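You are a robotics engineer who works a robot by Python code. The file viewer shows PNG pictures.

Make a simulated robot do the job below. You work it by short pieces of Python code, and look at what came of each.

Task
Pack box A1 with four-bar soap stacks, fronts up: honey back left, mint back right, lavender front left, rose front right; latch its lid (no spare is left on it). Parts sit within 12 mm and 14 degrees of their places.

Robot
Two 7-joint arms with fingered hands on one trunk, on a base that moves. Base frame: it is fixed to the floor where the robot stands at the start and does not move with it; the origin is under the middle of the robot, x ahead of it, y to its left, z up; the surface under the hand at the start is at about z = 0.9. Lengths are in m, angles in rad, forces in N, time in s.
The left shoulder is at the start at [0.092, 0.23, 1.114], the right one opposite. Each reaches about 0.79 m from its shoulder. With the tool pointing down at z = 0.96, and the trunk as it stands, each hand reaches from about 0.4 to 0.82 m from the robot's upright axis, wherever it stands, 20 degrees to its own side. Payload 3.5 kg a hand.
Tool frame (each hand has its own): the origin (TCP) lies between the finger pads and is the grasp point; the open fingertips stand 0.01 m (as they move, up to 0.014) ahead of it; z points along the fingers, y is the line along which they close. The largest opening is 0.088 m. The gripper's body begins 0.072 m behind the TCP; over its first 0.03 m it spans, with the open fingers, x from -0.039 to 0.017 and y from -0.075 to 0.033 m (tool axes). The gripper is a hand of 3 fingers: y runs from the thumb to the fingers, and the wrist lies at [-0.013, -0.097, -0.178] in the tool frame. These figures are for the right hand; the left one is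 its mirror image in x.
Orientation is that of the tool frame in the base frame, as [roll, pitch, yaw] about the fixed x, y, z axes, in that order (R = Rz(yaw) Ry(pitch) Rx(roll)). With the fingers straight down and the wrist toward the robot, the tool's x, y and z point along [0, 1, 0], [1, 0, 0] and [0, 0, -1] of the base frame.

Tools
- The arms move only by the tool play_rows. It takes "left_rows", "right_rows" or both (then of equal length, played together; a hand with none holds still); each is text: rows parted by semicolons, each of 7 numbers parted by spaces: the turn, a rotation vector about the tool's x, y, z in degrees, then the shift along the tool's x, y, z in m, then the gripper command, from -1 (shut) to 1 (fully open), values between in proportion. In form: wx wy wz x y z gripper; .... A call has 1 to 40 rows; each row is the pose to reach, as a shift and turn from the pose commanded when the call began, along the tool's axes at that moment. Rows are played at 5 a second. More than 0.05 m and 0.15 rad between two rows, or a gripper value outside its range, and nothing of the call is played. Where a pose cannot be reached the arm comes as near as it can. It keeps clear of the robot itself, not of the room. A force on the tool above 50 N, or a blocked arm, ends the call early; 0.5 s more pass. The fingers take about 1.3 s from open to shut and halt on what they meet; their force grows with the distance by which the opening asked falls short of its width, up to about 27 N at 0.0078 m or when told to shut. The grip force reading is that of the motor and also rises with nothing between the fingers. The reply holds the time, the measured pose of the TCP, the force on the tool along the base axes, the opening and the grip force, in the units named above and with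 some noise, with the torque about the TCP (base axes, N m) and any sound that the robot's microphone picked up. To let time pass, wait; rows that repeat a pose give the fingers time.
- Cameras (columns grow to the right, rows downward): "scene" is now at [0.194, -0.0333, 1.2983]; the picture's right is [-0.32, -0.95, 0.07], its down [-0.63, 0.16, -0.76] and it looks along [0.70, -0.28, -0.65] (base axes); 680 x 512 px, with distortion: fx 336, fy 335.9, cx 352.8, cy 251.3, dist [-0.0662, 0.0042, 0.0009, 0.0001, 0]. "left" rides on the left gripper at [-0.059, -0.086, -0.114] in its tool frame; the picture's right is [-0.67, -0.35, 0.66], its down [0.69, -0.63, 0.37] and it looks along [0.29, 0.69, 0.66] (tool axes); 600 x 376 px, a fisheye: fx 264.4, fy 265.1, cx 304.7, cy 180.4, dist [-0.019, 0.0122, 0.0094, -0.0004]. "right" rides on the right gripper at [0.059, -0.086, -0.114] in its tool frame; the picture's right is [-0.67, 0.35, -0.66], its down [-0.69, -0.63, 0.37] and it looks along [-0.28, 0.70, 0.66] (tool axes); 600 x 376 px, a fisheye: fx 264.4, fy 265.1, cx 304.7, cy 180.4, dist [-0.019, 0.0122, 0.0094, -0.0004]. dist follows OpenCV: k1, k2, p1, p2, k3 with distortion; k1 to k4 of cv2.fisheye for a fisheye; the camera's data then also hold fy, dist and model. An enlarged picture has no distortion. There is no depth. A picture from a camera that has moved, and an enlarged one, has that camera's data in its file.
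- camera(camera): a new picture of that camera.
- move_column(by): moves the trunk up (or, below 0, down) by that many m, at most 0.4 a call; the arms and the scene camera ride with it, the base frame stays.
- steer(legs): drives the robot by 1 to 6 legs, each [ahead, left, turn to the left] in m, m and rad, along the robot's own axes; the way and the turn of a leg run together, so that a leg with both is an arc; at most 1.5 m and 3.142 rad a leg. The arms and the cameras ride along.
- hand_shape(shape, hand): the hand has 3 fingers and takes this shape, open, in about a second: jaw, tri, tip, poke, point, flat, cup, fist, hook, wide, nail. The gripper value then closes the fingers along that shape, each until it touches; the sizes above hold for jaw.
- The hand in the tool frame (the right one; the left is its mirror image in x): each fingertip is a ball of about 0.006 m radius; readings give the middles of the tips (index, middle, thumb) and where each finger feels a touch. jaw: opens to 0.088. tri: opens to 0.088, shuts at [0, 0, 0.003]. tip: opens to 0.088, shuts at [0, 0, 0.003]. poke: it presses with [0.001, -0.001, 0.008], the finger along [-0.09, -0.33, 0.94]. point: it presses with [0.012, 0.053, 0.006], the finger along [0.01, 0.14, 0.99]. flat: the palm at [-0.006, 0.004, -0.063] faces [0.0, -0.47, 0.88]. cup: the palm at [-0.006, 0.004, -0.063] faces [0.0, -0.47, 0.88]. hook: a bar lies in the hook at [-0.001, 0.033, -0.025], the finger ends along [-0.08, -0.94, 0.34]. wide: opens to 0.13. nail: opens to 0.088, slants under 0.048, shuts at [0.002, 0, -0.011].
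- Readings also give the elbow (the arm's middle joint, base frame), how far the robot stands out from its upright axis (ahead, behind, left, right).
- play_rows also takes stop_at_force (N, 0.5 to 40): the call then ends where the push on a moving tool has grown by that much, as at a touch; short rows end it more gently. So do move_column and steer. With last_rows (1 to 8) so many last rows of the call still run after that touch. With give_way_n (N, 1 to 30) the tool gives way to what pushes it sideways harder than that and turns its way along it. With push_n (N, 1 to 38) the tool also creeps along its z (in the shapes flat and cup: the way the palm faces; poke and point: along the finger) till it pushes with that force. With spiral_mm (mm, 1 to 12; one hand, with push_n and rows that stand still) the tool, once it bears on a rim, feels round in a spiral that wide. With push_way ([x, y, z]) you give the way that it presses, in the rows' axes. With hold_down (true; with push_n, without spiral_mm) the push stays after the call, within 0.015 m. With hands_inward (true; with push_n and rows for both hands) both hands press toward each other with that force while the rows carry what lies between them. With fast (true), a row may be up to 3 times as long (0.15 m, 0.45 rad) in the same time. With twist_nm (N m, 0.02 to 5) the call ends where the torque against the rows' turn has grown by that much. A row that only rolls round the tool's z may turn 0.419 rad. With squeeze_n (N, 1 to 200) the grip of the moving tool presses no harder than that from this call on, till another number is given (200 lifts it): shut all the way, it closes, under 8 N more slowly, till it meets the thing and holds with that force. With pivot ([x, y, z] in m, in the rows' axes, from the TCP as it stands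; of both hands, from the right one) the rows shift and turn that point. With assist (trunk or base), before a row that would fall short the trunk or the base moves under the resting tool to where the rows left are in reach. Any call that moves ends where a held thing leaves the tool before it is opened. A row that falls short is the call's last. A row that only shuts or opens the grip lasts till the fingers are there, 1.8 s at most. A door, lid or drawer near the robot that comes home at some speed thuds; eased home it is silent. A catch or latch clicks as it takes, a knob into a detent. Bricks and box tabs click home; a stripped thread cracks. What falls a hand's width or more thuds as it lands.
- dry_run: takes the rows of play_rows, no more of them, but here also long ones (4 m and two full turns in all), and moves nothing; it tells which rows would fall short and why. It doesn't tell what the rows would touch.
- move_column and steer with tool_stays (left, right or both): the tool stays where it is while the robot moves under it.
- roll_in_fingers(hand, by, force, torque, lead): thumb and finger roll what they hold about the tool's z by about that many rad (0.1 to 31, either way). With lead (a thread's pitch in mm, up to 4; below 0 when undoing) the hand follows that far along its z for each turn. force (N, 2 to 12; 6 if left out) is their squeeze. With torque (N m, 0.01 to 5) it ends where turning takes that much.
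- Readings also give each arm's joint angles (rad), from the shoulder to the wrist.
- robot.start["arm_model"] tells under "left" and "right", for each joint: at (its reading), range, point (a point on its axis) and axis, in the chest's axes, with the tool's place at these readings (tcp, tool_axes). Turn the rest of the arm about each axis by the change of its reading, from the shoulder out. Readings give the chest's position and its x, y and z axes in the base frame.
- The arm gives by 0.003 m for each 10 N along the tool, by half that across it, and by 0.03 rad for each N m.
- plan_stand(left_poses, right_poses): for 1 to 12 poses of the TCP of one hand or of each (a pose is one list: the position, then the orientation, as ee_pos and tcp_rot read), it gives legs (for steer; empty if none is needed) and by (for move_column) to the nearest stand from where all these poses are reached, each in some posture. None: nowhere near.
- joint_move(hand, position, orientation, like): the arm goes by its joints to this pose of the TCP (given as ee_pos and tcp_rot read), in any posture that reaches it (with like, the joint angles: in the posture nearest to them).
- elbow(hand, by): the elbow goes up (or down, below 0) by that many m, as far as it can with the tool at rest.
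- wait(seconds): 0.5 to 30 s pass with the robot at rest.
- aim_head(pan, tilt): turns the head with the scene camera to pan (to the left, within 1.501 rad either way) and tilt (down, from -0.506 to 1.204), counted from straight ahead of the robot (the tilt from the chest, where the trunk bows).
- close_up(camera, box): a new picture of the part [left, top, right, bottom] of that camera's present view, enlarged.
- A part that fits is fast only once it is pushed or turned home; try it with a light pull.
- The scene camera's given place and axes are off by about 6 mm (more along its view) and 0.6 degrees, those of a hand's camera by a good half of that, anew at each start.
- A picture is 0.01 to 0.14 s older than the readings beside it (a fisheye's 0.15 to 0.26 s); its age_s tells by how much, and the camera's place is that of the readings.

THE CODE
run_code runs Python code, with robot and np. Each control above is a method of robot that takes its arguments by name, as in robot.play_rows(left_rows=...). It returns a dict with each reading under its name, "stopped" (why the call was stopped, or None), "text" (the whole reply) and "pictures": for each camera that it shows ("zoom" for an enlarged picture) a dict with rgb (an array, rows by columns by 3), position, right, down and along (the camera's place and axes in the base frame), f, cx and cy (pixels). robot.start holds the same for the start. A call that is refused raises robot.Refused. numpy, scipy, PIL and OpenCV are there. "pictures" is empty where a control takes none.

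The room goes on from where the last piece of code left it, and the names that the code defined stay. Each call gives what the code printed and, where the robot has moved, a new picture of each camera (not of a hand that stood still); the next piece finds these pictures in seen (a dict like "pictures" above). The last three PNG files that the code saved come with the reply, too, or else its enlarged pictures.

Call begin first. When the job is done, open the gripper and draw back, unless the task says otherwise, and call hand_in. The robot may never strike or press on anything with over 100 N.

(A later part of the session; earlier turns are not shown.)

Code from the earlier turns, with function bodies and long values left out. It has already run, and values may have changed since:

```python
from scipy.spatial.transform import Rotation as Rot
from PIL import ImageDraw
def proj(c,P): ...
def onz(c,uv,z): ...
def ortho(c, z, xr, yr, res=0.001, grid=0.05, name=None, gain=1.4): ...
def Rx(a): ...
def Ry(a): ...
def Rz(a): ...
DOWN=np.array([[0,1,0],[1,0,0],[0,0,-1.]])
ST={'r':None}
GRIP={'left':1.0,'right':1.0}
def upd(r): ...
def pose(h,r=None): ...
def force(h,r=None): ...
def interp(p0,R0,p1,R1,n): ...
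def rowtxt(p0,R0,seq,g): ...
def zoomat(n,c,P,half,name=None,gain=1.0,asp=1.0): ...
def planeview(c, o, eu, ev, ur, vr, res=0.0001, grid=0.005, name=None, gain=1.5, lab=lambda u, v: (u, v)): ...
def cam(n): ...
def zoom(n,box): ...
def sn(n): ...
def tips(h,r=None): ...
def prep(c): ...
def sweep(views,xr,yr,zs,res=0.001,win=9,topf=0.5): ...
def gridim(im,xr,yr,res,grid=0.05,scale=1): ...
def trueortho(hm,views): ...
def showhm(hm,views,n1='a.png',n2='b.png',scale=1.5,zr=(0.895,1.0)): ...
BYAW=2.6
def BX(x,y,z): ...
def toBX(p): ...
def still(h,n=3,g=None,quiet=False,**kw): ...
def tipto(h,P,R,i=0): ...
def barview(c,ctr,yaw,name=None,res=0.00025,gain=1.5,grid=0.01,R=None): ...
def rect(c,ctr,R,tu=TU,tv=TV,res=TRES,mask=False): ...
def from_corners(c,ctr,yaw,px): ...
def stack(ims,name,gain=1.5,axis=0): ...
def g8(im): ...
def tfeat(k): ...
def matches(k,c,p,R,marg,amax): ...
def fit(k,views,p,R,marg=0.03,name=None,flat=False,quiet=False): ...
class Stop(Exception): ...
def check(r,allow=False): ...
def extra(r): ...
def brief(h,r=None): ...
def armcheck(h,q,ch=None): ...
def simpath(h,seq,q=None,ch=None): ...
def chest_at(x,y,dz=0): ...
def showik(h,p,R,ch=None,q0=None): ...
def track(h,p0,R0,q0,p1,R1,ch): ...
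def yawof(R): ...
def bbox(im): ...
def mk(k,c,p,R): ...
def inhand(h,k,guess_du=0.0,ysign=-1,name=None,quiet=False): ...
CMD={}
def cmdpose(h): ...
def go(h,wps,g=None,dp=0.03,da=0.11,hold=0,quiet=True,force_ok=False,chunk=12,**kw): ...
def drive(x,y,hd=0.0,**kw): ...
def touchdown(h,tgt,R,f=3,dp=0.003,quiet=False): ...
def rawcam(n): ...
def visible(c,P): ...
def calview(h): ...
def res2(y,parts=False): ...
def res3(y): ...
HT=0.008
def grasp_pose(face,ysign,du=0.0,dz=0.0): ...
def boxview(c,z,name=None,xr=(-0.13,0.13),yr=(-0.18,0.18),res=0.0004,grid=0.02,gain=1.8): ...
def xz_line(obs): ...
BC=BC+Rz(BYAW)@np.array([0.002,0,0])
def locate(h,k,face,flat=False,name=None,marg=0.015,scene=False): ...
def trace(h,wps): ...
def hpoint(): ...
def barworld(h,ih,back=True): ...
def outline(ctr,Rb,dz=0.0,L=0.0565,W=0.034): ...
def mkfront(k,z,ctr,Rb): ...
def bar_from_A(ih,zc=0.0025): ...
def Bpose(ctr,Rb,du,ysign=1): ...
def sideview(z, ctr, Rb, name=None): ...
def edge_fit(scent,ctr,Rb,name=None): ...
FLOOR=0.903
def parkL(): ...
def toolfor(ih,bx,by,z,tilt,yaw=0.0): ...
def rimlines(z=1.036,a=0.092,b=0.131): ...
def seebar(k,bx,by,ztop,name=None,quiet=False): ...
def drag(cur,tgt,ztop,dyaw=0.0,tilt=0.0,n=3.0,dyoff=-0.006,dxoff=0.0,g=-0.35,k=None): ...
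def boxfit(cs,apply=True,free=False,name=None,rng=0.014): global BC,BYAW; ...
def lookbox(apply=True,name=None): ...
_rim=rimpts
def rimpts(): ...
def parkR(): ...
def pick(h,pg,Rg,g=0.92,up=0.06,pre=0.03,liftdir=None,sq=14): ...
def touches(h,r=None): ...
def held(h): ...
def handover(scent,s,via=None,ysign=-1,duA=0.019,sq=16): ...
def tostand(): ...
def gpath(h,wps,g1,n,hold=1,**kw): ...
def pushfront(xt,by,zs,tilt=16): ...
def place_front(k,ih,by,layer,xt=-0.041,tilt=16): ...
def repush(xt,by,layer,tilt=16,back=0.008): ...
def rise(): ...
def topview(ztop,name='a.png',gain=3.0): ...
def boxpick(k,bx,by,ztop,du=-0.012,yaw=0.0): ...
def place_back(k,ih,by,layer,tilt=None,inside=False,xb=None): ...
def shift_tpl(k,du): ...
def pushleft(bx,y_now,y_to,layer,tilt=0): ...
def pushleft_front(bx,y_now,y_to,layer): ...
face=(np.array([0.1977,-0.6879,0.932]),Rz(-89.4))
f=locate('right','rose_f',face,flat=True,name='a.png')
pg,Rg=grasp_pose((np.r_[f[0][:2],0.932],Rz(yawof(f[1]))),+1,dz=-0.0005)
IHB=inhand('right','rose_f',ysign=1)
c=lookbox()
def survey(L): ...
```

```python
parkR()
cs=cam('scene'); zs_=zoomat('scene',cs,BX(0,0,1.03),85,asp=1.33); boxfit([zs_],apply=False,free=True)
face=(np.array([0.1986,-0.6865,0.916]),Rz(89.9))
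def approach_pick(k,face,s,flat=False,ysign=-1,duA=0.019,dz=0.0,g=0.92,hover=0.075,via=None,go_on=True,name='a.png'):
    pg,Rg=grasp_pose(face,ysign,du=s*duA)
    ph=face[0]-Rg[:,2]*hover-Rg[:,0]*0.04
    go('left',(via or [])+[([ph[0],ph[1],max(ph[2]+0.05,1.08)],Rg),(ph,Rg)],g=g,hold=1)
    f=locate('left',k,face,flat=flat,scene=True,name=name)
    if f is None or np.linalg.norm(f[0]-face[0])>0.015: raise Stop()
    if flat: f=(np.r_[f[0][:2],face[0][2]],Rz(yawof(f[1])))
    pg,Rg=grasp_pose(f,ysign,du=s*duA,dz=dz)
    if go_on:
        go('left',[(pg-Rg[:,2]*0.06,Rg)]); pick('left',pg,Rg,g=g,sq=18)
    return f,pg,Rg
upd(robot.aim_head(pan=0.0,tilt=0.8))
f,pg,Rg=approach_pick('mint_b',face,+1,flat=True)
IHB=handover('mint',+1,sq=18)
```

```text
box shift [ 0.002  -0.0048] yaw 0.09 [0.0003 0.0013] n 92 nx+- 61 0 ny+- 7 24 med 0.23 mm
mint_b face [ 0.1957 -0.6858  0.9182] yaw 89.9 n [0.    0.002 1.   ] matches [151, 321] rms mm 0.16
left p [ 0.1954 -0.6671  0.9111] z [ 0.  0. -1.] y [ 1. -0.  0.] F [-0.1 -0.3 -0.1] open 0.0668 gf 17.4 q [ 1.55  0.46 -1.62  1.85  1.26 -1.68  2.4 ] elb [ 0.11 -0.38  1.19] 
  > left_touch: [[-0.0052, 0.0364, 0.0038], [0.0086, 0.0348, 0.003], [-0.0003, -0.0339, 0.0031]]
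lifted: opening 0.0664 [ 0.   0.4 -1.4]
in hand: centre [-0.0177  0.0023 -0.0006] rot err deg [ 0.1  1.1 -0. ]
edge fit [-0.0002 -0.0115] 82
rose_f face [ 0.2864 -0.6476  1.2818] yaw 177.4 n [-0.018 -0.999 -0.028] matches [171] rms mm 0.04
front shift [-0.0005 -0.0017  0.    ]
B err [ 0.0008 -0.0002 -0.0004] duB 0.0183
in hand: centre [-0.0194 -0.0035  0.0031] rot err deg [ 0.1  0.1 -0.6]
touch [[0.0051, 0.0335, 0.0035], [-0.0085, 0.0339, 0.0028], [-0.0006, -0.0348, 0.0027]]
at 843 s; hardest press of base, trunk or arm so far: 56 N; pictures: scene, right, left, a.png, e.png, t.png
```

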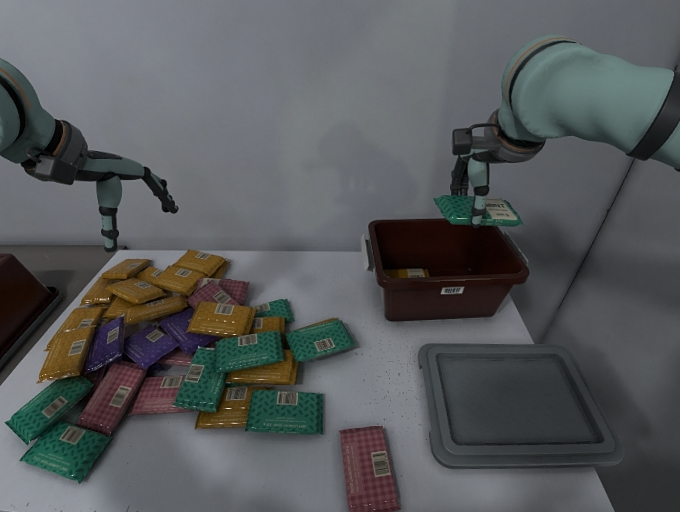

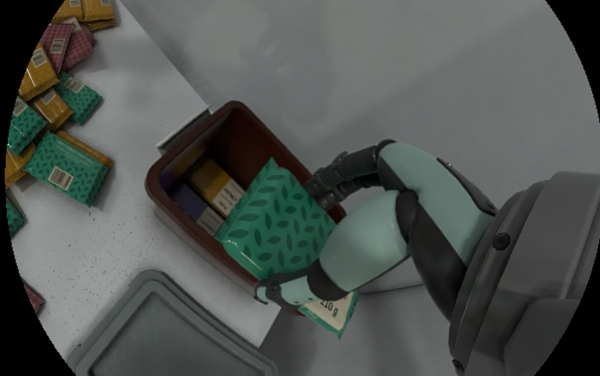

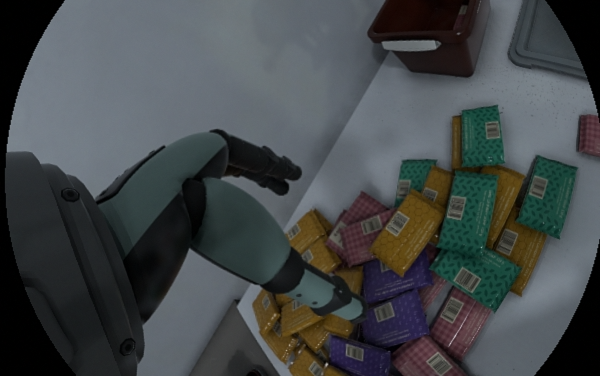

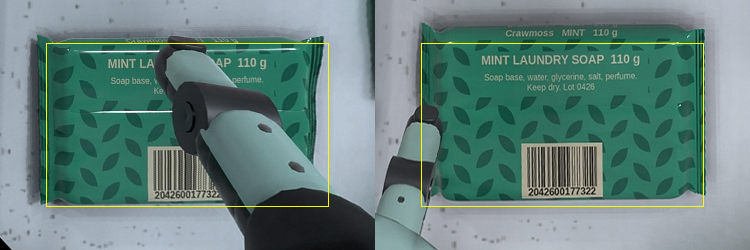

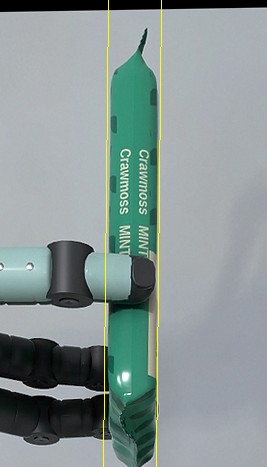

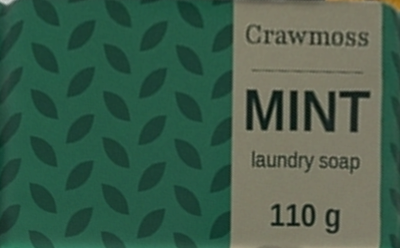

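```python
def rimpts(): return _rim(0.1057,0.1445,0.026)
BC=BC+Rz(BYAW)@np.array([0,-0.0013,0])
SS=np.array([0.215,-0.690,0.911])
def regrip(k,ih,du=0.0):
    R=DOWN; Rrel=ih[1]
    go('right',[([SS[0]+0.03,SS[1]-0.04,1.10],R),(SS+[0,-ih[0][0],0.03],R)],hold=1)
    r=touchdown('right',SS+[0,-ih[0][0],-0.004],R,f=2.5,quiet=True)
    pp,_=pose('right')
    if abs(pp[2]-SS[2])>0.006: brief('right'); raise Stop()
    go('right',[(pp+[0,0,0.001],R)],g=0.9,hold=3)
    go('right',[([pp[0],SS[1]+du,0.9135],R)],dp=0.01,hold=1)
    c=cam('right'); P=np.array([pp[0],SS[1],0.916]); f=fit(k,[zoomat('right',c,P,130)],P,Rz(-90),marg=0.012,flat=True,quiet=True)
    v=f[0]-c['position']; P=c['position']+v*(0.916-c['position'][2])/v[2]; P[0]+=0.001
    pg,Rg=grasp_pose((P,Rz(yawof(f[1]))),+1,du=du)
    go('right',[(pg,Rg)],dp=0.003,hold=1)
    still('right',3,g=-1,squeeze_n=18,quiet=True)
    go('right',[(pg+[0,0,0.04],Rg)],dp=0.008)
    if not held('right'): raise Stop()
    go('right',[([SS[0]+0.03,SS[1]-0.04,1.11],DOWN)])
    return inhand('right',k,guess_du=du,ysign=1,name='h.png')
IHB=regrip('mint_f',IHB)
sb=place_back('mint_f',IHB,-0.0585,1)
rise(); c=lookbox()
survey([('lavender',-0.038,0.056,1),('honey',0.038,0.056,1),('rose',-0.036,-0.058,1),('mint',0.036,-0.058,1)])
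topview(FLOOR+0.016)
```

```text
in hand: centre [ 0.     -0.0002  0.0028] rot err deg [-0.3  0.2 -0.3]
in hand: centre [-0.0013 -0.0002  0.0024] rot err deg [-0.2  0.4 -0.2]
x0 0.0313 dz 0.0014 False tips [[0.0691, -0.0541, 0.9376], [0.0691, -0.0676, 0.9379], [-0.0062, -0.0586, 0.9288]] [[0.0037, 0.0361, 0.0046], [-0.0089, 0.0353, 0.0026], [-0.0013, -0.0339, 0.0024]]
open [[0.0704, -0.0535, 0.9378], [0.0715, -0.0678, 0.9393], [-0.0121, -0.0588, 0.9271]] [None, [-0.0091, 0.0574, -0.0077], None]
  > right_touch: [-, [-0.0091, 0.0574, -0.0077], -]
mint_f box xy [ 0.0328 -0.061   0.9196] at nominal z [ 0.0332 -0.0613] yaw 1.7 tilt [-0.2 -0. ]
box shift [ 0.0009 -0.0029] yaw 1.01  n 112 nx+- 49 50 ny+- 13 0 med 0.49 mm
BC [ 0.435  -0.8307  0.    ] BYAW 4.12
lavender_f box xy [-0.0384  0.0574  0.9185] at nominal z [-0.0385  0.0572] yaw 1.2 tilt [0.2 0.3]
honey_f box xy [0.0376 0.0556 0.9215] at nominal z [0.0384 0.0561] yaw -1.5 tilt [0.  0.6]
rose_f box xy [-0.0398 -0.055   0.92  ] at nominal z [-0.0396 -0.0551] yaw 0.4 tilt [ 0.5 -1.6]
mint_f box xy [ 0.0305 -0.0586  0.9181] at nominal z [ 0.0303 -0.0585] yaw 0.7 tilt [-0.8 -0. ]
at 873 s; hardest press of base, trunk or arm so far: 56 N; pictures: scene, right, h.png, a.png
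```

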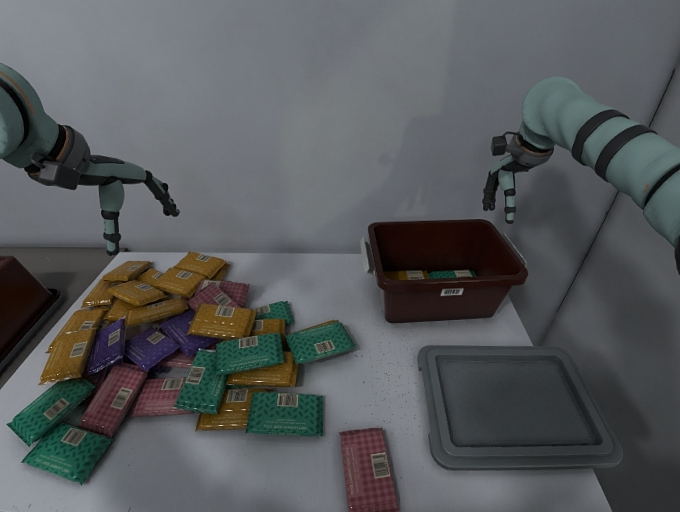

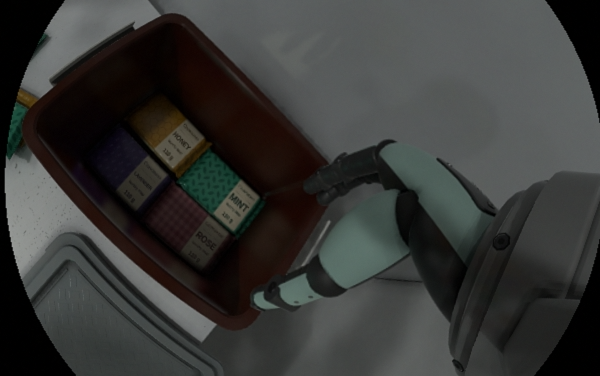

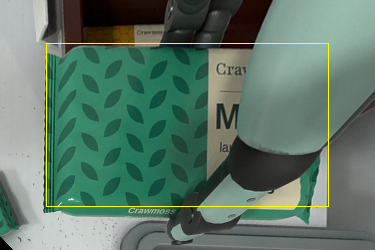

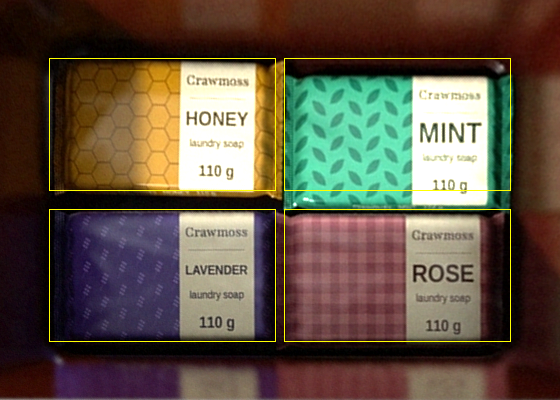

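```python
def groove_back(xg,by,layer,dx,tilt=-8,n=2.5):
    zt=FLOOR+0.016*layer; R=Rz(BYAW)@Ry(tilt)@DOWN; tip=np.array([0,-0.0325,0.003])
    p=BX(xg,by,zt+0.007)-R@tip
    if pose('right')[0][2]>1.05: go('right',[([p[0],p[1],1.085],R)],g=0.18)
    go('right',[(p+[0,0,0.012],R)],g=0.18,dp=0.02,hold=3)
    tip=np.array(ST['r']['right_fingertips'][2]); p=BX(xg,by,zt+0.007)-R@tip
    r=go('right',[(p+[0,0,0.004],R),(p-[0,0,0.006],R)],dp=0.002,stop_at_force=2); print('thumb',toBX(tips('right'))[2],touches('right'))
    p0,R0=pose('right'); p1=p0+Rz(BYAW)@np.array([dx,0,0])
    seq=[(p0,R0)]*2+interp(p0,R0,p1,R0,int(abs(dx)/0.001)+1)+[(p1,R0)]
    r=upd(robot.play_rows(right_rows=rowtxt(p0,R0,seq,GRIP['right']),push_n=n)); CMD.clear(); check(r); print('thumb',toBX(tips('right'))[2],touches('right'),force('right').round(1))
    pp,RR=pose('right'); go('right',[(pp+[-0.002,0,0.03],RR)],dp=0.008,hold=1)
groove_back(-0.004,-0.0585,1,0.0035)
sb=seebar('mint_f',0.034,-0.058,FLOOR+0.016)
rise(); c=lookbox()
survey([('lavender',-0.038,0.056,1),('honey',0.038,0.056,1),('rose',-0.036,-0.058,1),('mint',0.036,-0.058,1)])
topview(FLOOR+0.016)
```

```text
thumb [-0.004  -0.0582  0.9268] [None, None, [0.0029, -0.0357, 0.0102]]
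thumb [-0.0018 -0.0586  0.9247] [None, None, [0.003, -0.0365, 0.0101]] [ 0.7 -0.3  1.9]
mint_f box xy [ 0.0287 -0.057   0.9213] at nominal z [ 0.0303 -0.0579] yaw 0.6 tilt [0.  0.1]
box shift [0.0002 0.0012] yaw 0.05  n 107 nx+- 48 46 ny+- 13 0 med 0.61 mm
BC [ 0.435  -0.8294  0.    ] BYAW 4.17
lavender_f box xy [-0.0381  0.058   0.9181] at nominal z [-0.0382  0.0578] yaw 1.1 tilt [0.1 0.2]
honey_f box xy [0.0378 0.0559 0.9211] at nominal z [0.0385 0.0564] yaw -1.6 tilt [0.2 0.5]
rose_f box xy [-0.0398 -0.0544  0.9196] at nominal z [-0.0398 -0.0544] yaw 0.3 tilt [ 0.7 -1.4]
mint_f box xy [ 0.0304 -0.0582  0.9177] at nominal z [ 0.03   -0.0581] yaw 0.5 tilt [-0.6  0.2]
at 886 s; hardest press of base, trunk or arm so far: 56 N; pictures: scene, right, a.png
```

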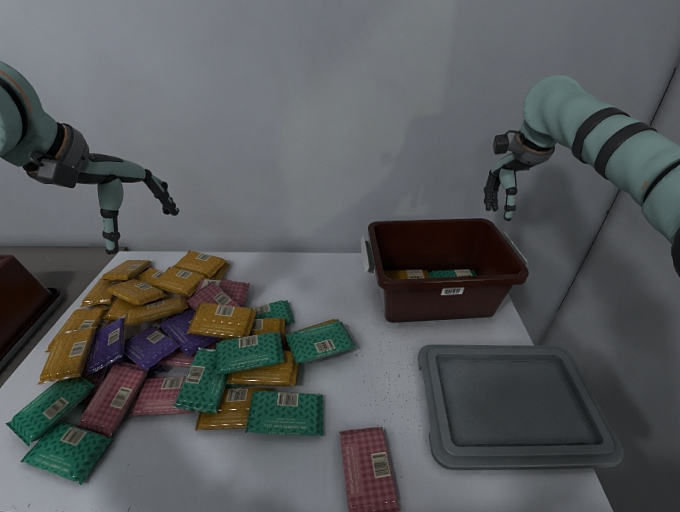

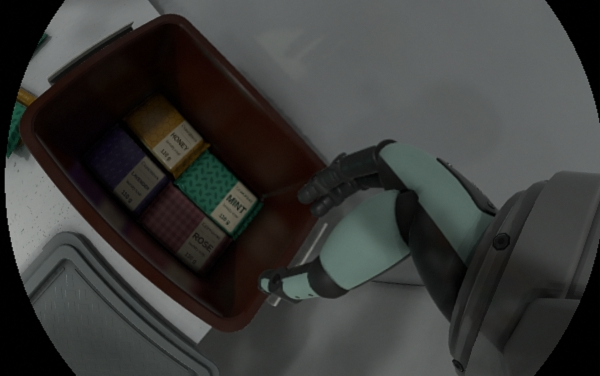

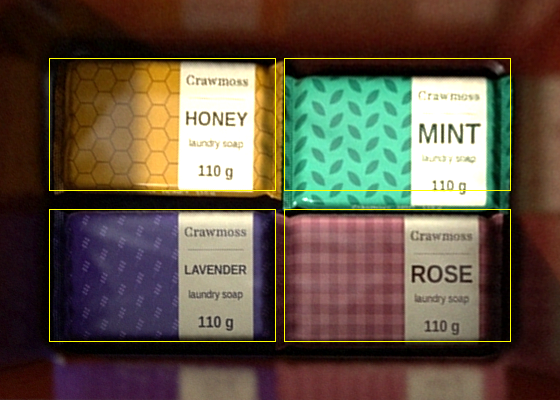

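```python
groove_back(-0.001,-0.0585,1,0.006,n=3)
sb=seebar('mint_f',0.034,-0.058,FLOOR+0.016)
rise(); c=lookbox()
survey([('lavender',-0.038,0.056,1),('honey',0.038,0.056,1),('rose',-0.036,-0.058,1),('mint',0.036,-0.058,1)])
topview(FLOOR+0.016)
```

```text
thumb [-0.0002 -0.0591  0.9248] [None, None, [-0.0002, -0.0331, 0.0087]]
thumb [ 0.0053 -0.0582  0.9237] [None, [-0.0093, 0.0543, -0.0287], [-0.0015, -0.0339, 0.009]] [-1.8  0.8  2. ]
mint_f box xy [ 0.0322 -0.0591  0.9201] at nominal z [ 0.0329 -0.0595] yaw 1.2 tilt [-0.1  0. ]
box shift [ 0.0034 -0.0014] yaw 0.33  n 112 nx+- 49 49 ny+- 14 0 med 0.23 mm
BC [ 0.4386 -0.8306  0.    ] BYAW 4.50
lavender_f box xy [-0.0387  0.0564  0.9193] at nominal z [-0.0387  0.0565] yaw 1.5 tilt [0.4 0.2]
honey_f box xy [0.0371 0.055  0.9224] at nominal z [0.0382 0.0557] yaw -1.2 tilt [0.3 0.7]
rose_f box xy [-0.0398 -0.0559  0.9208] at nominal z [-0.0396 -0.0561] yaw 0.6 tilt [ 0.5 -1.8]
mint_f box xy [ 0.0307 -0.0593  0.9191] at nominal z [ 0.0307 -0.0593] yaw 0.8 tilt [-0.8  0.2]
at 899 s; hardest press of base, trunk or arm so far: 56 N; pictures: scene, a.png
```

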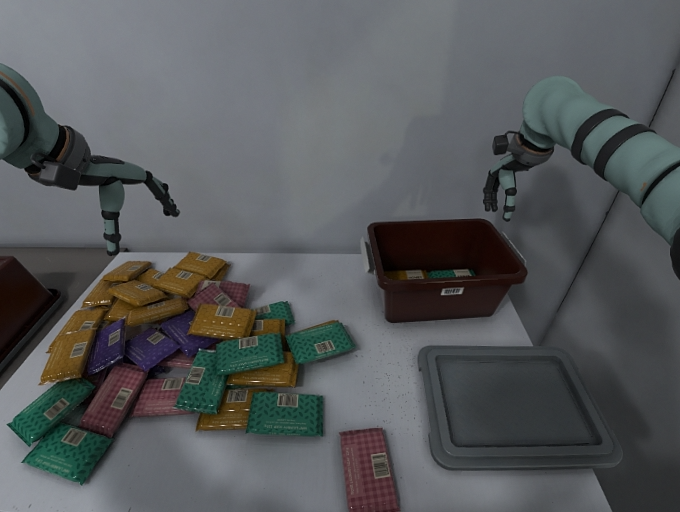

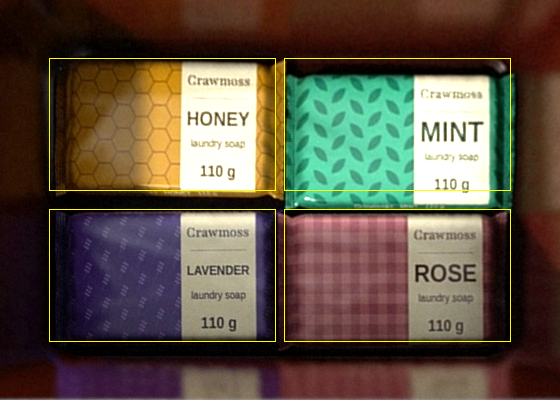

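```python
def groove_back(xg,by,layer,dx,tilt=-6,n=2.5,g=-0.2):
    zt=FLOOR+0.016*layer; R=Rz(BYAW)@Ry(tilt)@DOWN; tip=np.array([0,-0.024,0.003])
    p=BX(xg,by,zt+0.007)-R@tip
    if pose('right')[0][2]>1.05: go('right',[([p[0],p[1],1.085],R)],g=g)
    go('right',[(p+[0,0,0.012],R)],g=g,dp=0.02,hold=3)
    tip=np.array(ST['r']['right_fingertips'][2]); p=BX(xg,by,zt+0.007)-R@tip
    r=go('right',[(p+[0,0,0.004],R),(p-[0,0,0.006],R)],dp=0.002,stop_at_force=2); print('thumb',toBX(tips('right'))[2],touches('right'))
    p0,R0=pose('right'); p1=p0+Rz(BYAW)@np.array([dx,0,0])
    seq=[(p0,R0)]*2+interp(p0,R0,p1,R0,int(abs(dx)/0.001)+1)+[(p1,R0)]
    r=upd(robot.play_rows(right_rows=rowtxt(p0,R0,seq,GRIP['right']),push_n=n)); CMD.clear(); check(r); print('thumb',toBX(tips('right'))[2],touches('right'),force('right').round(1))
    pp,RR=pose('right'); go('right',[(pp+[-0.002,0,0.03],RR)],dp=0.008,hold=1)
groove_back(-0.002,-0.0585,1,0.0065,n=3)
rise(); c=lookbox()
survey([('lavender',-0.038,0.056,1),('honey',0.038,0.056,1),('rose',-0.036,-0.058,1),('mint',0.036,-0.058,1)])
topview(FLOOR+0.016)
```

```text
thumb [-0.0015 -0.0569  0.9244] [None, None, [-0.0002, -0.0229, 0.0076]]
thumb [ 0.0045 -0.0582  0.9255] [None, None, [-0.0027, -0.0261, 0.0091]] [-2.2  0.5  2.6]
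box shift [ 0.0021 -0.0006] yaw 0.86  n 111 nx+- 49 49 ny+- 13 0 med 0.11 mm
BC [ 0.4407 -0.831   0.    ] BYAW 5.37
lavender_f box xy [-0.0389  0.056   0.92  ] at nominal z [-0.0388  0.0562] yaw 1.5 tilt [0.4 0.4]
honey_f box xy [0.0371 0.0544 0.923 ] at nominal z [0.0384 0.0553] yaw -1.0 tilt [0.3 0.6]
rose_f box xy [-0.0399 -0.0563  0.9218] at nominal z [-0.0396 -0.0566] yaw 0.6 tilt [ 0.7 -2.1]
mint_f box xy [ 0.031  -0.0595  0.9195] at nominal z [ 0.0311 -0.0595] yaw 0.5 tilt [-0.7  0.2]
at 912 s; hardest press of base, trunk or arm so far: 56 N; pictures: scene, right, a.png
```

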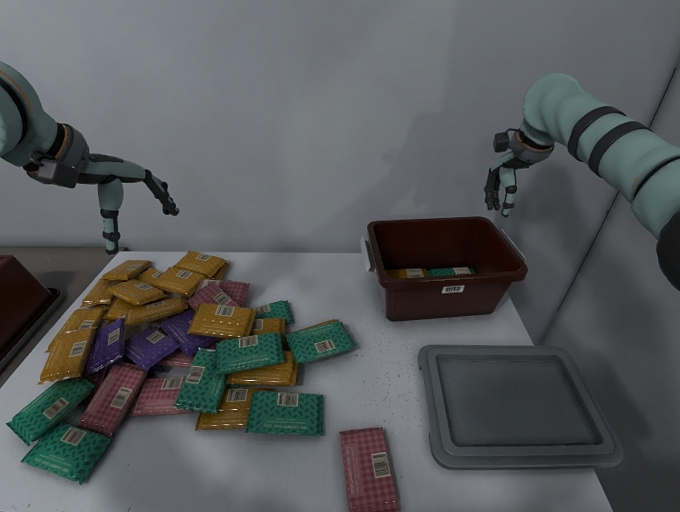

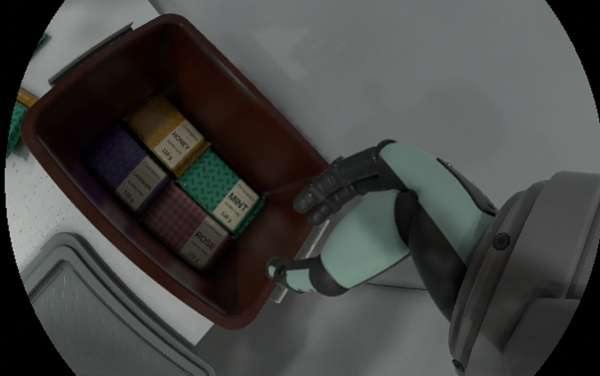

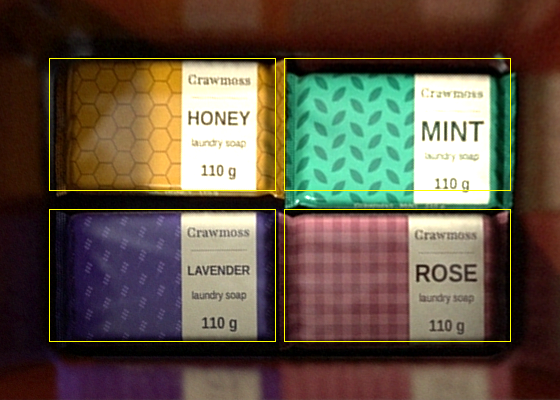

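```python
STB=(-0.235,-0.635)
parkR()
drive(-0.28,-0.48)
upd(robot.aim_head(pan=0.35,tilt=0.8))
go('left',[([0.30,-0.13,1.10],Rz(-40)@Ry(12)@DOWN)],g=0.92,hold=1); cl1=cam('left'); zl1=zoomat('left',cl1,[0.26,-0.27,0.94],150,'a.png',1.6)
go('left',[([0.20,-0.05,1.25],Rz(-20)@DOWN)],hold=1)
cs=cam('scene'); zs1=zoomat('scene',cs,[0.26,-0.27,0.94],85,'b.png',1.6,asp=1.33)
```

```text
base [-0.2807 -0.4812  0.0013] None [0.613, 0.247, 0.563, 0.503]
at 924 s; hardest press of base, trunk or arm so far: 56 N; pictures: scene, right, left, a.png, b.png
```

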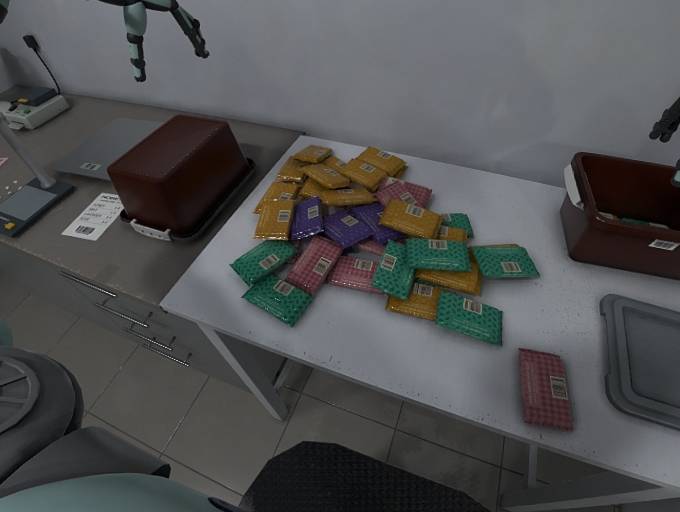

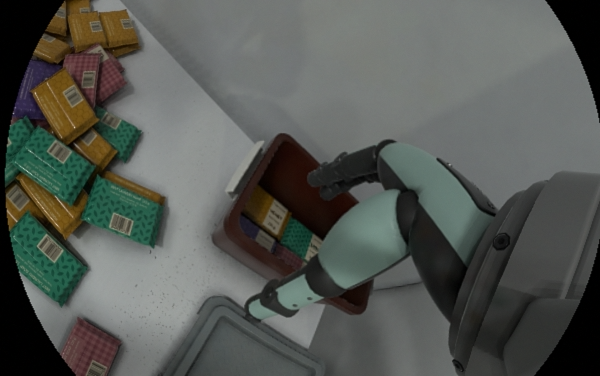

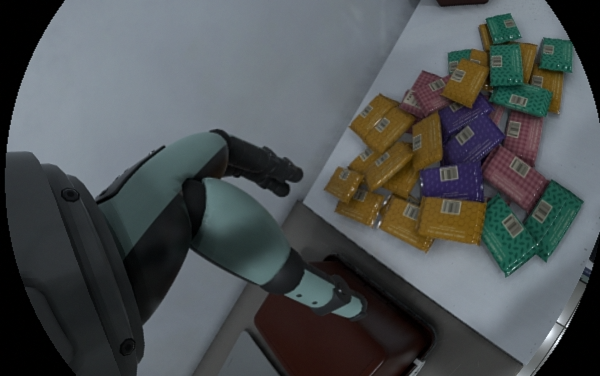

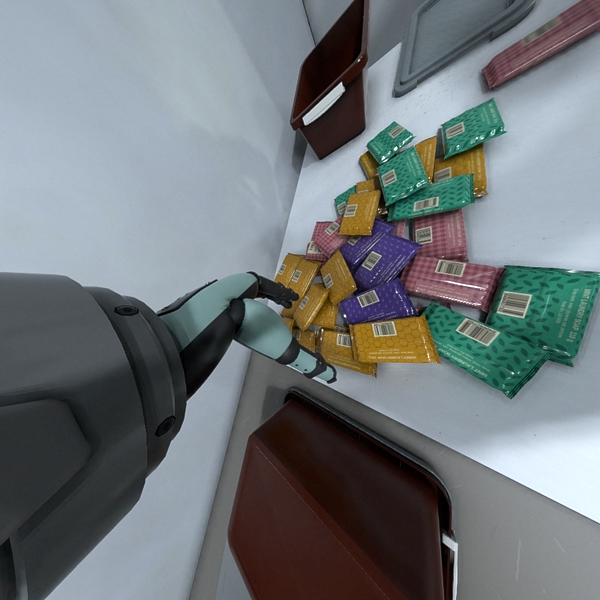

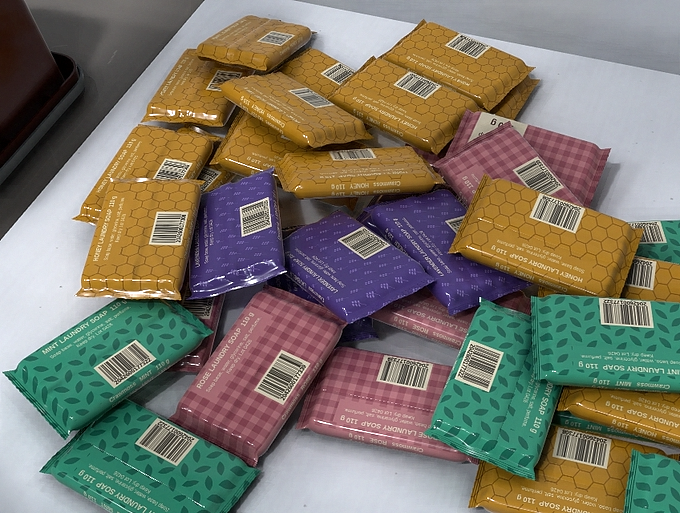

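```python
go('left',[([0.27,-0.16,1.15],Rz(-25)@Ry(10)@DOWN)],hold=1)
G={'L2':('lavender',0.26,-0.19,0.955,-165),'L3':('lavender',0.25,-0.275,0.95,50),'L4':('lavender',0.285,-0.32,0.945,-135),
'H2':('honey',0.31,-0.40,0.96,80),'H3':('honey',0.225,-0.135,0.955,15),'H6':('honey',0.33,-0.25,0.955,115),'H5':('honey',0.155,-0.46,0.916,90),
'R3':('rose',0.165,-0.245,0.935,-10),'R4':('rose',0.175,-0.33,0.916,90),'R5':('rose',0.37,-0.365,0.945,45),
'M4':('mint',0.24,-0.47,0.95,105),'M5':('mint',0.19,-0.40,0.94,180),'M2':('mint',0.15,-0.545,0.925,90),'M3':('mint',0.28,-0.585,0.935,-65),'M6':('mint',0.135,-0.15,0.93,-25),'M7':('mint',0.08,-0.21,0.916,80)}
cs=cam('scene'); cl=cam('left'); HP={}
for b,(sc,x,y,z_,a) in G.items():
    P=np.array([x,y,z_]); vs=[zoomat('scene',cs,P,55)]
    if visible(cl,P): vs.append(zoomat('left',cl,P,75))
    print(b,end=' '); f=fit(sc+'_b',vs,P,Rz(a),marg=0.03)
    if f: HP[b]=f
I=ortho(cs,0.94,(0.02,0.47),(-0.66,-0.05),res=0.0007,grid=None); D=ImageDraw.Draw(I)
for b,(p,R) in HP.items():
    o=onz(cs,proj(cs,np.array(outline(p,R,0,0.0565,0.033))),0.94); D.line([((-0.05-q[1])/0.0007,(0.47-q[0])/0.0007) for q in o],fill=(255,255,0)); q=o[:4].mean(0); D.text(((-0.05-q[1])/0.0007,(0.47-q[0])/0.0007),b,fill=(255,255,255))
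I.save('a.png')
```

```text
L2 no match lavender_b
L3 lavender_b face [ 0.2612 -0.2691  0.9427] yaw 55.3 n [0.116 0.172 0.978] matches [381, 648] rms mm 0.07
L4 lavender_b face [ 0.2676 -0.2823  0.9449] yaw -124.1 n [0.139 0.134 0.981] matches [46, 138] rms mm 0.17
H2 honey_b face [ 0.3126 -0.3986  0.9547] yaw 87.1 n [-0.186 -0.09   0.978] matches [670, 401] rms mm 0.06
H3 honey_b face [ 0.2357 -0.1322  0.9486] yaw 18.1 n [-0.003 -0.006  1.   ] matches [543, 613] rms mm 0.09
H6 honey_b face [ 0.3499 -0.2479  0.9455] yaw 120.6 n [0.349 0.087 0.933] matches [66, 472] rms mm 0.11
H5 honey_b face [ 0.1596 -0.4563  0.9181] yaw 93.6 n [-0.004  0.004  1.   ] matches [424, 51] rms mm 0.07
R3 rose_b face [ 0.1676 -0.247   0.9261] yaw -11.2 n [-0.187  0.045  0.981] matches [698, 200] rms mm 0.09
R4 rose_b face [ 0.1794 -0.3372  0.9175] yaw 95.4 n [ 0.003 -0.     1.   ] matches [525, 79] rms mm 0.10
R5 rose_b face [ 0.3634 -0.3644  0.9403] yaw 51.3 n [-0.224 -0.047  0.973] matches [226, 218] rms mm 0.13
M4 mint_b face [ 0.2454 -0.4647  0.9508] yaw 104.3 n [ 0.005 -0.035  0.999] matches [269, 77] rms mm 0.06
M5 mint_b face [ 0.2004 -0.4018  0.9382] yaw 178.2 n [-0.    -0.162  0.987] matches [219, 70] rms mm 0.09
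M2 mint_b face [ 0.1503 -0.5437  0.9235] yaw 92.6 n [ 0.007 -0.193  0.981] matches [334] rms mm 0.03
M3 mint_b face [ 0.2826 -0.5897  0.9376] yaw -66.0 n [ 0.051 -0.118  0.992] matches [318] rms mm 0.03
M6 mint_b face [ 0.145  -0.1527  0.9328] yaw -26.5 n [0.008 0.002 1.   ] matches [275, 262] rms mm 0.17
M7 mint_b face [ 0.0822 -0.2108  0.9174] yaw 78.2 n [0.007 0.003 1.   ] matches [289, 297] rms mm 0.18
at 964 s; hardest press of base, trunk or arm so far: 56 N; pictures: scene, left, a.png
```

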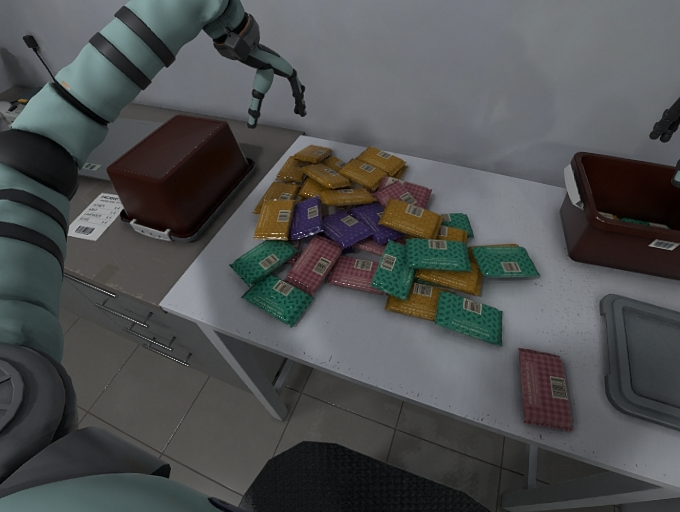

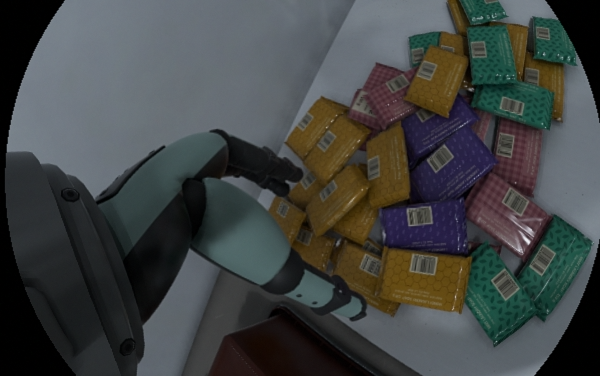

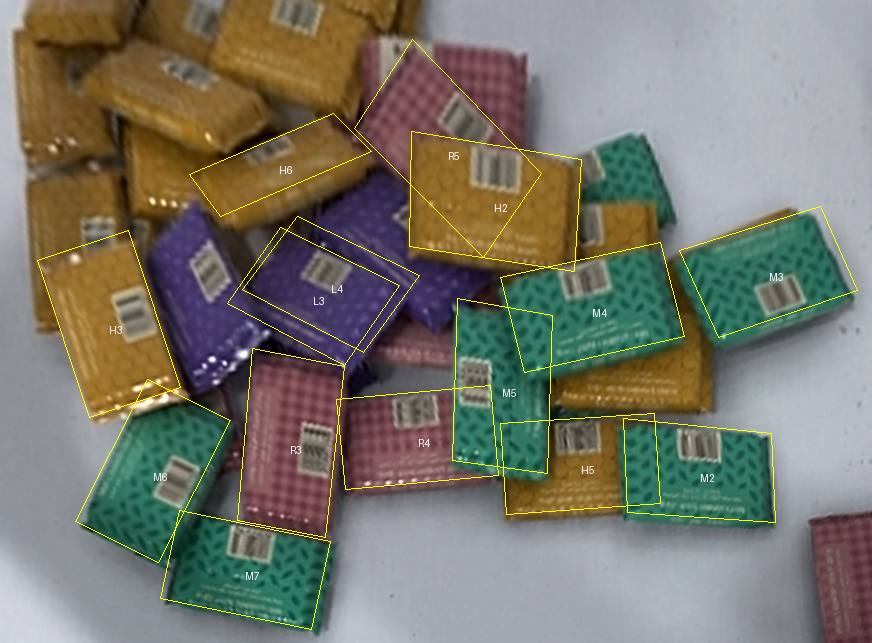

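```python
for b,(sc,x,y,z_,a,R0) in {'L2':('lavender',0.265,-0.19,0.95,20,Rx(-15)),'L4':('lavender',0.30,-0.33,0.935,50,np.eye(3))}.items():
    P=np.array([x,y,z_]); vs=[zoomat('scene',cs,P,55),zoomat('left',cl,P,75)]
    print(b,end=' '); f=fit(sc+'_b',vs,P,Rz(a)@R0,marg=0.025,name=b+'.png')
    if f: HP[b]=f
def sdf(P,f):
    p,R=f; q=np.abs((np.asarray(P)-(p-R[:,2]*HT))@R)-np.array([0.0565,0.0345,0.008])+0.003
    return np.linalg.norm(np.maximum(q,0),axis=-1)+np.minimum(q.max(-1),0)-0.003
def room(b,ysign=-1,dus=(-0.03,-0.019,0,0.019,0.03),yo=0.0435,skip=()):
    for du in dus:
        pg,Rg=grasp_pose(HP[b],ysign,du=du); out=[]
        for nm,loc in (('idx',[-0.005,yo,0.003]),('mid',[0.0095,yo,0.003]),('thb',[0,-yo,0.003])):
            P=np.array([pg+Rg@(np.array(loc)-[0,0,t]) for t in (0,0.01,0.02,0.03)])
            dd=sorted((float(sdf(P,f).min())-0.007,k) for k,f in HP.items() if k!=b and k not in skip); out.append('%s %.0f %s'%(nm,dd[0][0]*1000,dd[0][1]))
        print(b,du,out)
def above(b,skip=()):
    p,R=HP[b]; U,V=np.meshgrid(np.linspace(-0.056,0.056,15),np.linspace(-0.034,0.034,9)); P=p+U.reshape(-1,1)*R[:,0]+V.reshape(-1,1)*R[:,1]; o={}
    for k,f in HP.items():
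        if k==b or k in skip: continue
        for t in (0.003,0.008,0.015,0.025):
            n=int((sdf(P+[0,0,t],f)<0).sum())
            if n: o[k]=(t,n); break
    print(b,'covered by',o)
for b in HP: above(b)
for b in ('H3','L2','L3','H6','H2','R3','M4'): room(b,dus=(-0.019,0.019))
```

```text
L2 lavender_b face [ 0.2645 -0.1848  0.941 ] yaw 26.7 n [-0.07   0.281  0.957] matches [385, 648] rms mm 0.08
L4 lavender_b face [ 0.3043 -0.3316  0.938 ] yaw 48.9 n [ 0.131 -0.117  0.984] matches [277, 387] rms mm 0.09
L3 covered by {'H6': (0.008, 1), 'L2': (0.003, 9)}
L4 covered by {'L3': (0.003, 1), 'H2': (0.003, 11), 'H6': (0.003, 9), 'R5': (0.003, 6)}
H2 covered by {'M4': (0.003, 1)}
H3 covered by {}
H6 covered by {}
H5 covered by {'M5': (0.003, 18), 'M2': (0.003, 28)}
R3 covered by {'L3': (0.003, 4), 'L2': (0.003, 3)}
R4 covered by {'L3': (0.025, 3), 'R3': (0.003, 7), 'M5': (0.008, 19)}
R5 covered by {'H2': (0.015, 40)}
M4 covered by {}
M5 covered by {'M4': (0.003, 20)}
M2 covered by {}
M3 covered by {}
M6 covered by {'H3': (0.003, 15)}
M7 covered by {'M6': (0.003, 12)}
L2 covered by {'H3': (0.003, 16)}
H3 -0.019 ['idx -4 L2', 'mid -4 L2', 'thb 36 M6']
H3 0.019 ['idx -3 L2', 'mid -3 L2', 'thb 62 L2']
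L2 -0.019 ['idx 4 L3', 'mid 5 L3', 'thb -14 H3']
L2 0.019 ['idx -7 H6', 'mid -11 H6', 'thb -13 H3']
L3 -0.019 ['idx -10 L4', 'mid -13 L4', 'thb -4 R3']
L3 0.019 ['idx -11 L4', 'mid -8 L4', 'thb -12 L2']
H6 -0.019 ['idx 50 R5', 'mid 60 R5', 'thb 3 L4']
H6 0.019 ['idx 43 L2', 'mid 32 L2', 'thb 12 L3']
H2 -0.019 ['idx 9 R5', 'mid 10 R5', 'thb -7 M4']
H2 0.019 ['idx 11 R5', 'mid 11 R5', 'thb -3 L4']
R3 -0.019 ['idx -4 R4', 'mid -8 R4', 'thb -4 M6']
R3 0.019 ['idx -3 R4', 'mid -0 R4', 'thb 5 M6']
M4 -0.019 ['idx 17 H2', 'mid 3 H2', 'thb 20 H5']
M4 0.019 ['idx -9 H2', 'mid -9 H2', 'thb 18 M5']
at 969 s; hardest press of base, trunk or arm so far: 56 N; pictures: L2.png, L4.png
```

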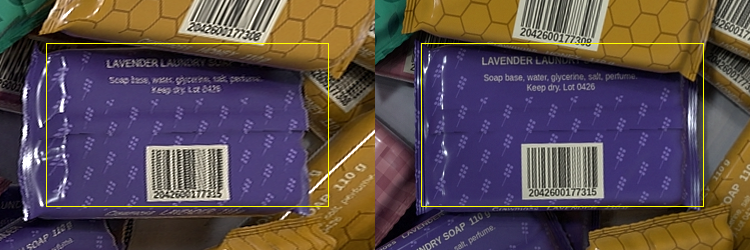

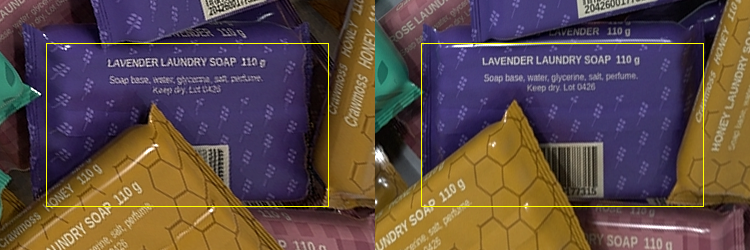

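```python
f,pg,Rg=approach_pick('honey_b',HP['H3'],+1,go_on=False,hover=0.09)
HP['H3']=f
def pick_slide(pg,Rg,side=+1,slide=0.007,hi=0.004,g=0.95,sq=18,gap=0.002,up=0.06):
    # side=+1: the fingers come down close to the bar and ease it toward the thumb; -1: the thumb does so
    h='left'; go(h,[(pg-Rg[:,2]*0.06,Rg)],g=g,hold=3)
    ft=np.array(ST['r']['left_fingertips']); yo=ft[:2,1].mean() if side>0 else -ft[2,1]
    off=-side*(yo-0.0400-gap); p0=pg+Rg[:,1]*off-Rg[:,2]*hi
    go(h,[(p0-Rg[:,2]*0.02,Rg)],hold=1)
    r=go(h,[(p0,Rg)],dp=0.003,stop_at_force=2); print('down',(Rg.T@(pose(h)[0]-pg)).round(4),r['stopped'] is not None,touches(h))
    if (pg-pose(h)[0])@Rg[:,2]>hi+0.003: raise Stop()
    p1=pg+Rg[:,1]*(off-side*(gap+slide))
    r=go(h,[(p1,Rg)],dp=0.002,stop_at_force=2.5); print('slid',(Rg.T@(pose(h)[0]-pg)).round(4),r['stopped'] is not None,touches(h))
    if (pg-pose(h)[0])@Rg[:,2]>0.0025: raise Stop()
    pp=pose(h)[0]; gpath(h,(pp+Rg[:,1]*side*(yo-0.042),Rg),0.62,3,hold=1)
    r=still(h,3,g=-1,squeeze_n=sq,quiet=True); check(r); print('touch',touches(h))
    if not held(h): raise Stop()
    r=go(h,[(pose(h)[0]+[0,0,up],Rg)],dp=0.008,hold=1)
    if not held(h): raise Stop()
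pick_slide(pg,Rg)
IH=inhand('left','honey_b',guess_du=0.019,name='h.png')
```

```text
honey_b face [ 0.236  -0.1328  0.9488] yaw 18.1 n [-0.005  0.003  1.   ] matches [339, 540] rms mm 0.06
down [ 0.0012 -0.0057 -0.0042] False [None, None, None]
slid [-0.0002 -0.0153  0.0009] False [None, [0.0059, 0.0508, 0.0108], None]
touch [[-0.0063, 0.0345, 0.0026], [0.0084, 0.0342, 0.003], [0.0002, -0.0337, 0.0029]]
in hand: centre [-0.0234  0.002  -0.0009] rot err deg [ 0.   3.1 -4.2]
at 991 s; hardest press of base, trunk or arm so far: 56 N; pictures: scene, left, a.png, h.png
```

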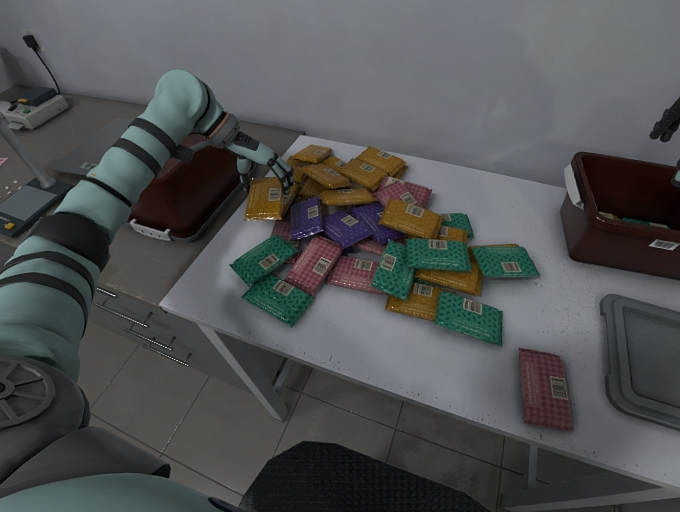

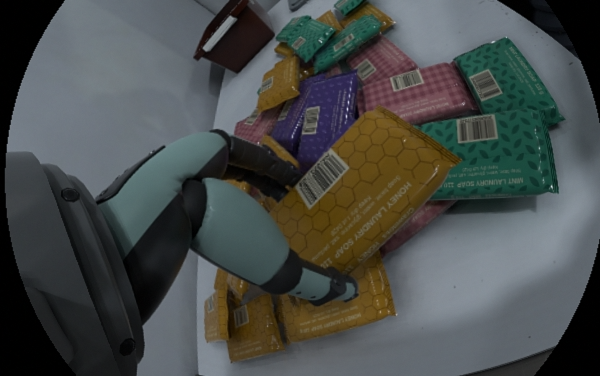

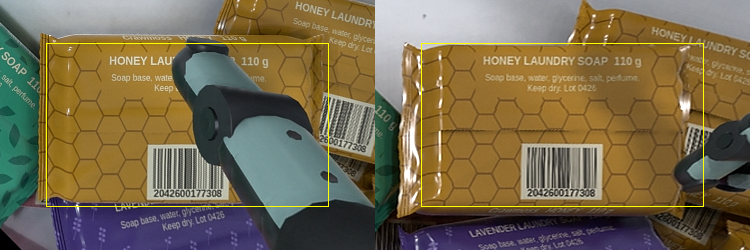

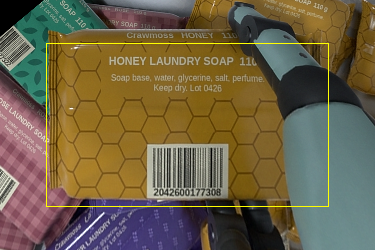

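```python
def putdown(ih,level=0):
    S=SS+[0,0,0.016*level]; R=Rz(-np.degrees(0))@DOWN
    rv=Rot.from_matrix(ih[1]@(DOWN.T@Rz(-90)).T).as_rotvec(); rv[0]=0; R=DOWN@Rot.from_rotvec(-rv).as_matrix()
    T=S+[0,-ih[0][0],0]
    go('right',[([S[0]+0.03,S[1]-0.04,1.10],R),(T+[0,0,0.025],R)],hold=1)
    r=touchdown('right',T-[0,0,0.004],R,f=2.5,quiet=True); pp,_=pose('right')
    if abs(pp[2]-S[2])>0.006: brief('right'); raise Stop()
    go('right',[(pp+[0,0,0.001],R)],g=0.9,hold=3)
def takeup(k,level=0,du=0.0,near=False):
    S=SS+[0,0,0.016*level]; zt=S[2]+0.005
    if not near: go('right',[([S[0]+0.03,S[1]-0.04,1.10],DOWN),(S+[0,du,0.03],DOWN)],g=0.9,hold=1)
    else: go('right',[(S+[0,du,0.003],DOWN)],dp=0.01,hold=1)
    c=cam('right'); P=np.array([S[0],S[1],zt]); f=fit(k,[zoomat('right',c,P,130)],P,Rz(-90),marg=0.012,flat=True,quiet=True)
    v=f[0]-c['position']; P=c['position']+v*(zt-c['position'][2])/v[2]; P[0]+=0.001
    pg,Rg=grasp_pose((P,Rz(yawof(f[1]))),+1,du=du)
    r=go('right',[(pg,Rg)],dp=0.004,hold=1,stop_at_force=3)
    if pose('right')[0][2]-pg[2]>0.002: brief('right'); raise Stop()
    still('right',3,g=-1,squeeze_n=18,quiet=True)
    go('right',[(pg+[0,0,0.04],Rg)],dp=0.008)
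    if not held('right'): raise Stop()
    go('right',[([S[0]+0.03,S[1]-0.04,1.11],DOWN)])
    return inhand('right',k,guess_du=du,ysign=1)
def leave():
    pp,R=pose('right'); go('right',[(pp+[0,0,0.05],R)],dp=0.012); go('right',[([SS[0]+0.03,SS[1]-0.04,1.12],DOWN)]); parkR()
IHB=handover('honey',+1,via=[([0.22,-0.25,1.14],Rz(-50)@DOWN)],sq=18)
putdown(IHB,0); leave()
upd(robot.aim_head(pan=0.35,tilt=0.8))
del HP['H3']
f,pg,Rg=approach_pick('lavender_b',HP['L2'],-1,go_on=False,hover=0.09); HP['L2']=f
room('L2',dus=(-0.026,-0.019,-0.012,0.019))
```

```text
in hand: centre [-0.0234  0.0026  0.0018] rot err deg [-0.1  5.1 -4.2]
edge fit [-0.0002 -0.0093] 86
B err [0.002  0.0003 0.0004] duB 0.0126
in hand: centre [-0.0187 -0.0004  0.0035] rot err deg [ 0.  -2.4 -0.5]
touch [[0.0053, 0.0346, 0.0039], [-0.0083, 0.0349, 0.0028], [0.0001, -0.0345, 0.0026]]
lavender_b face [ 0.266  -0.1844  0.9395] yaw 26.7 n [-0.075  0.282  0.957] matches [325, 536] rms mm 0.08
L2 -0.026 ['idx 2 L3', 'mid 3 L3', 'thb 9 M6']
L2 -0.019 ['idx 2 L3', 'mid 4 L3', 'thb 14 M6']
L2 -0.012 ['idx 3 L3', 'mid 1 H6', 'thb 19 M6']
L2 0.019 ['idx -8 H6', 'mid -10 H6', 'thb 47 M6']
at 1048 s; hardest press of base, trunk or arm so far: 56 N; pictures: scene, left, e.png, a.png
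```

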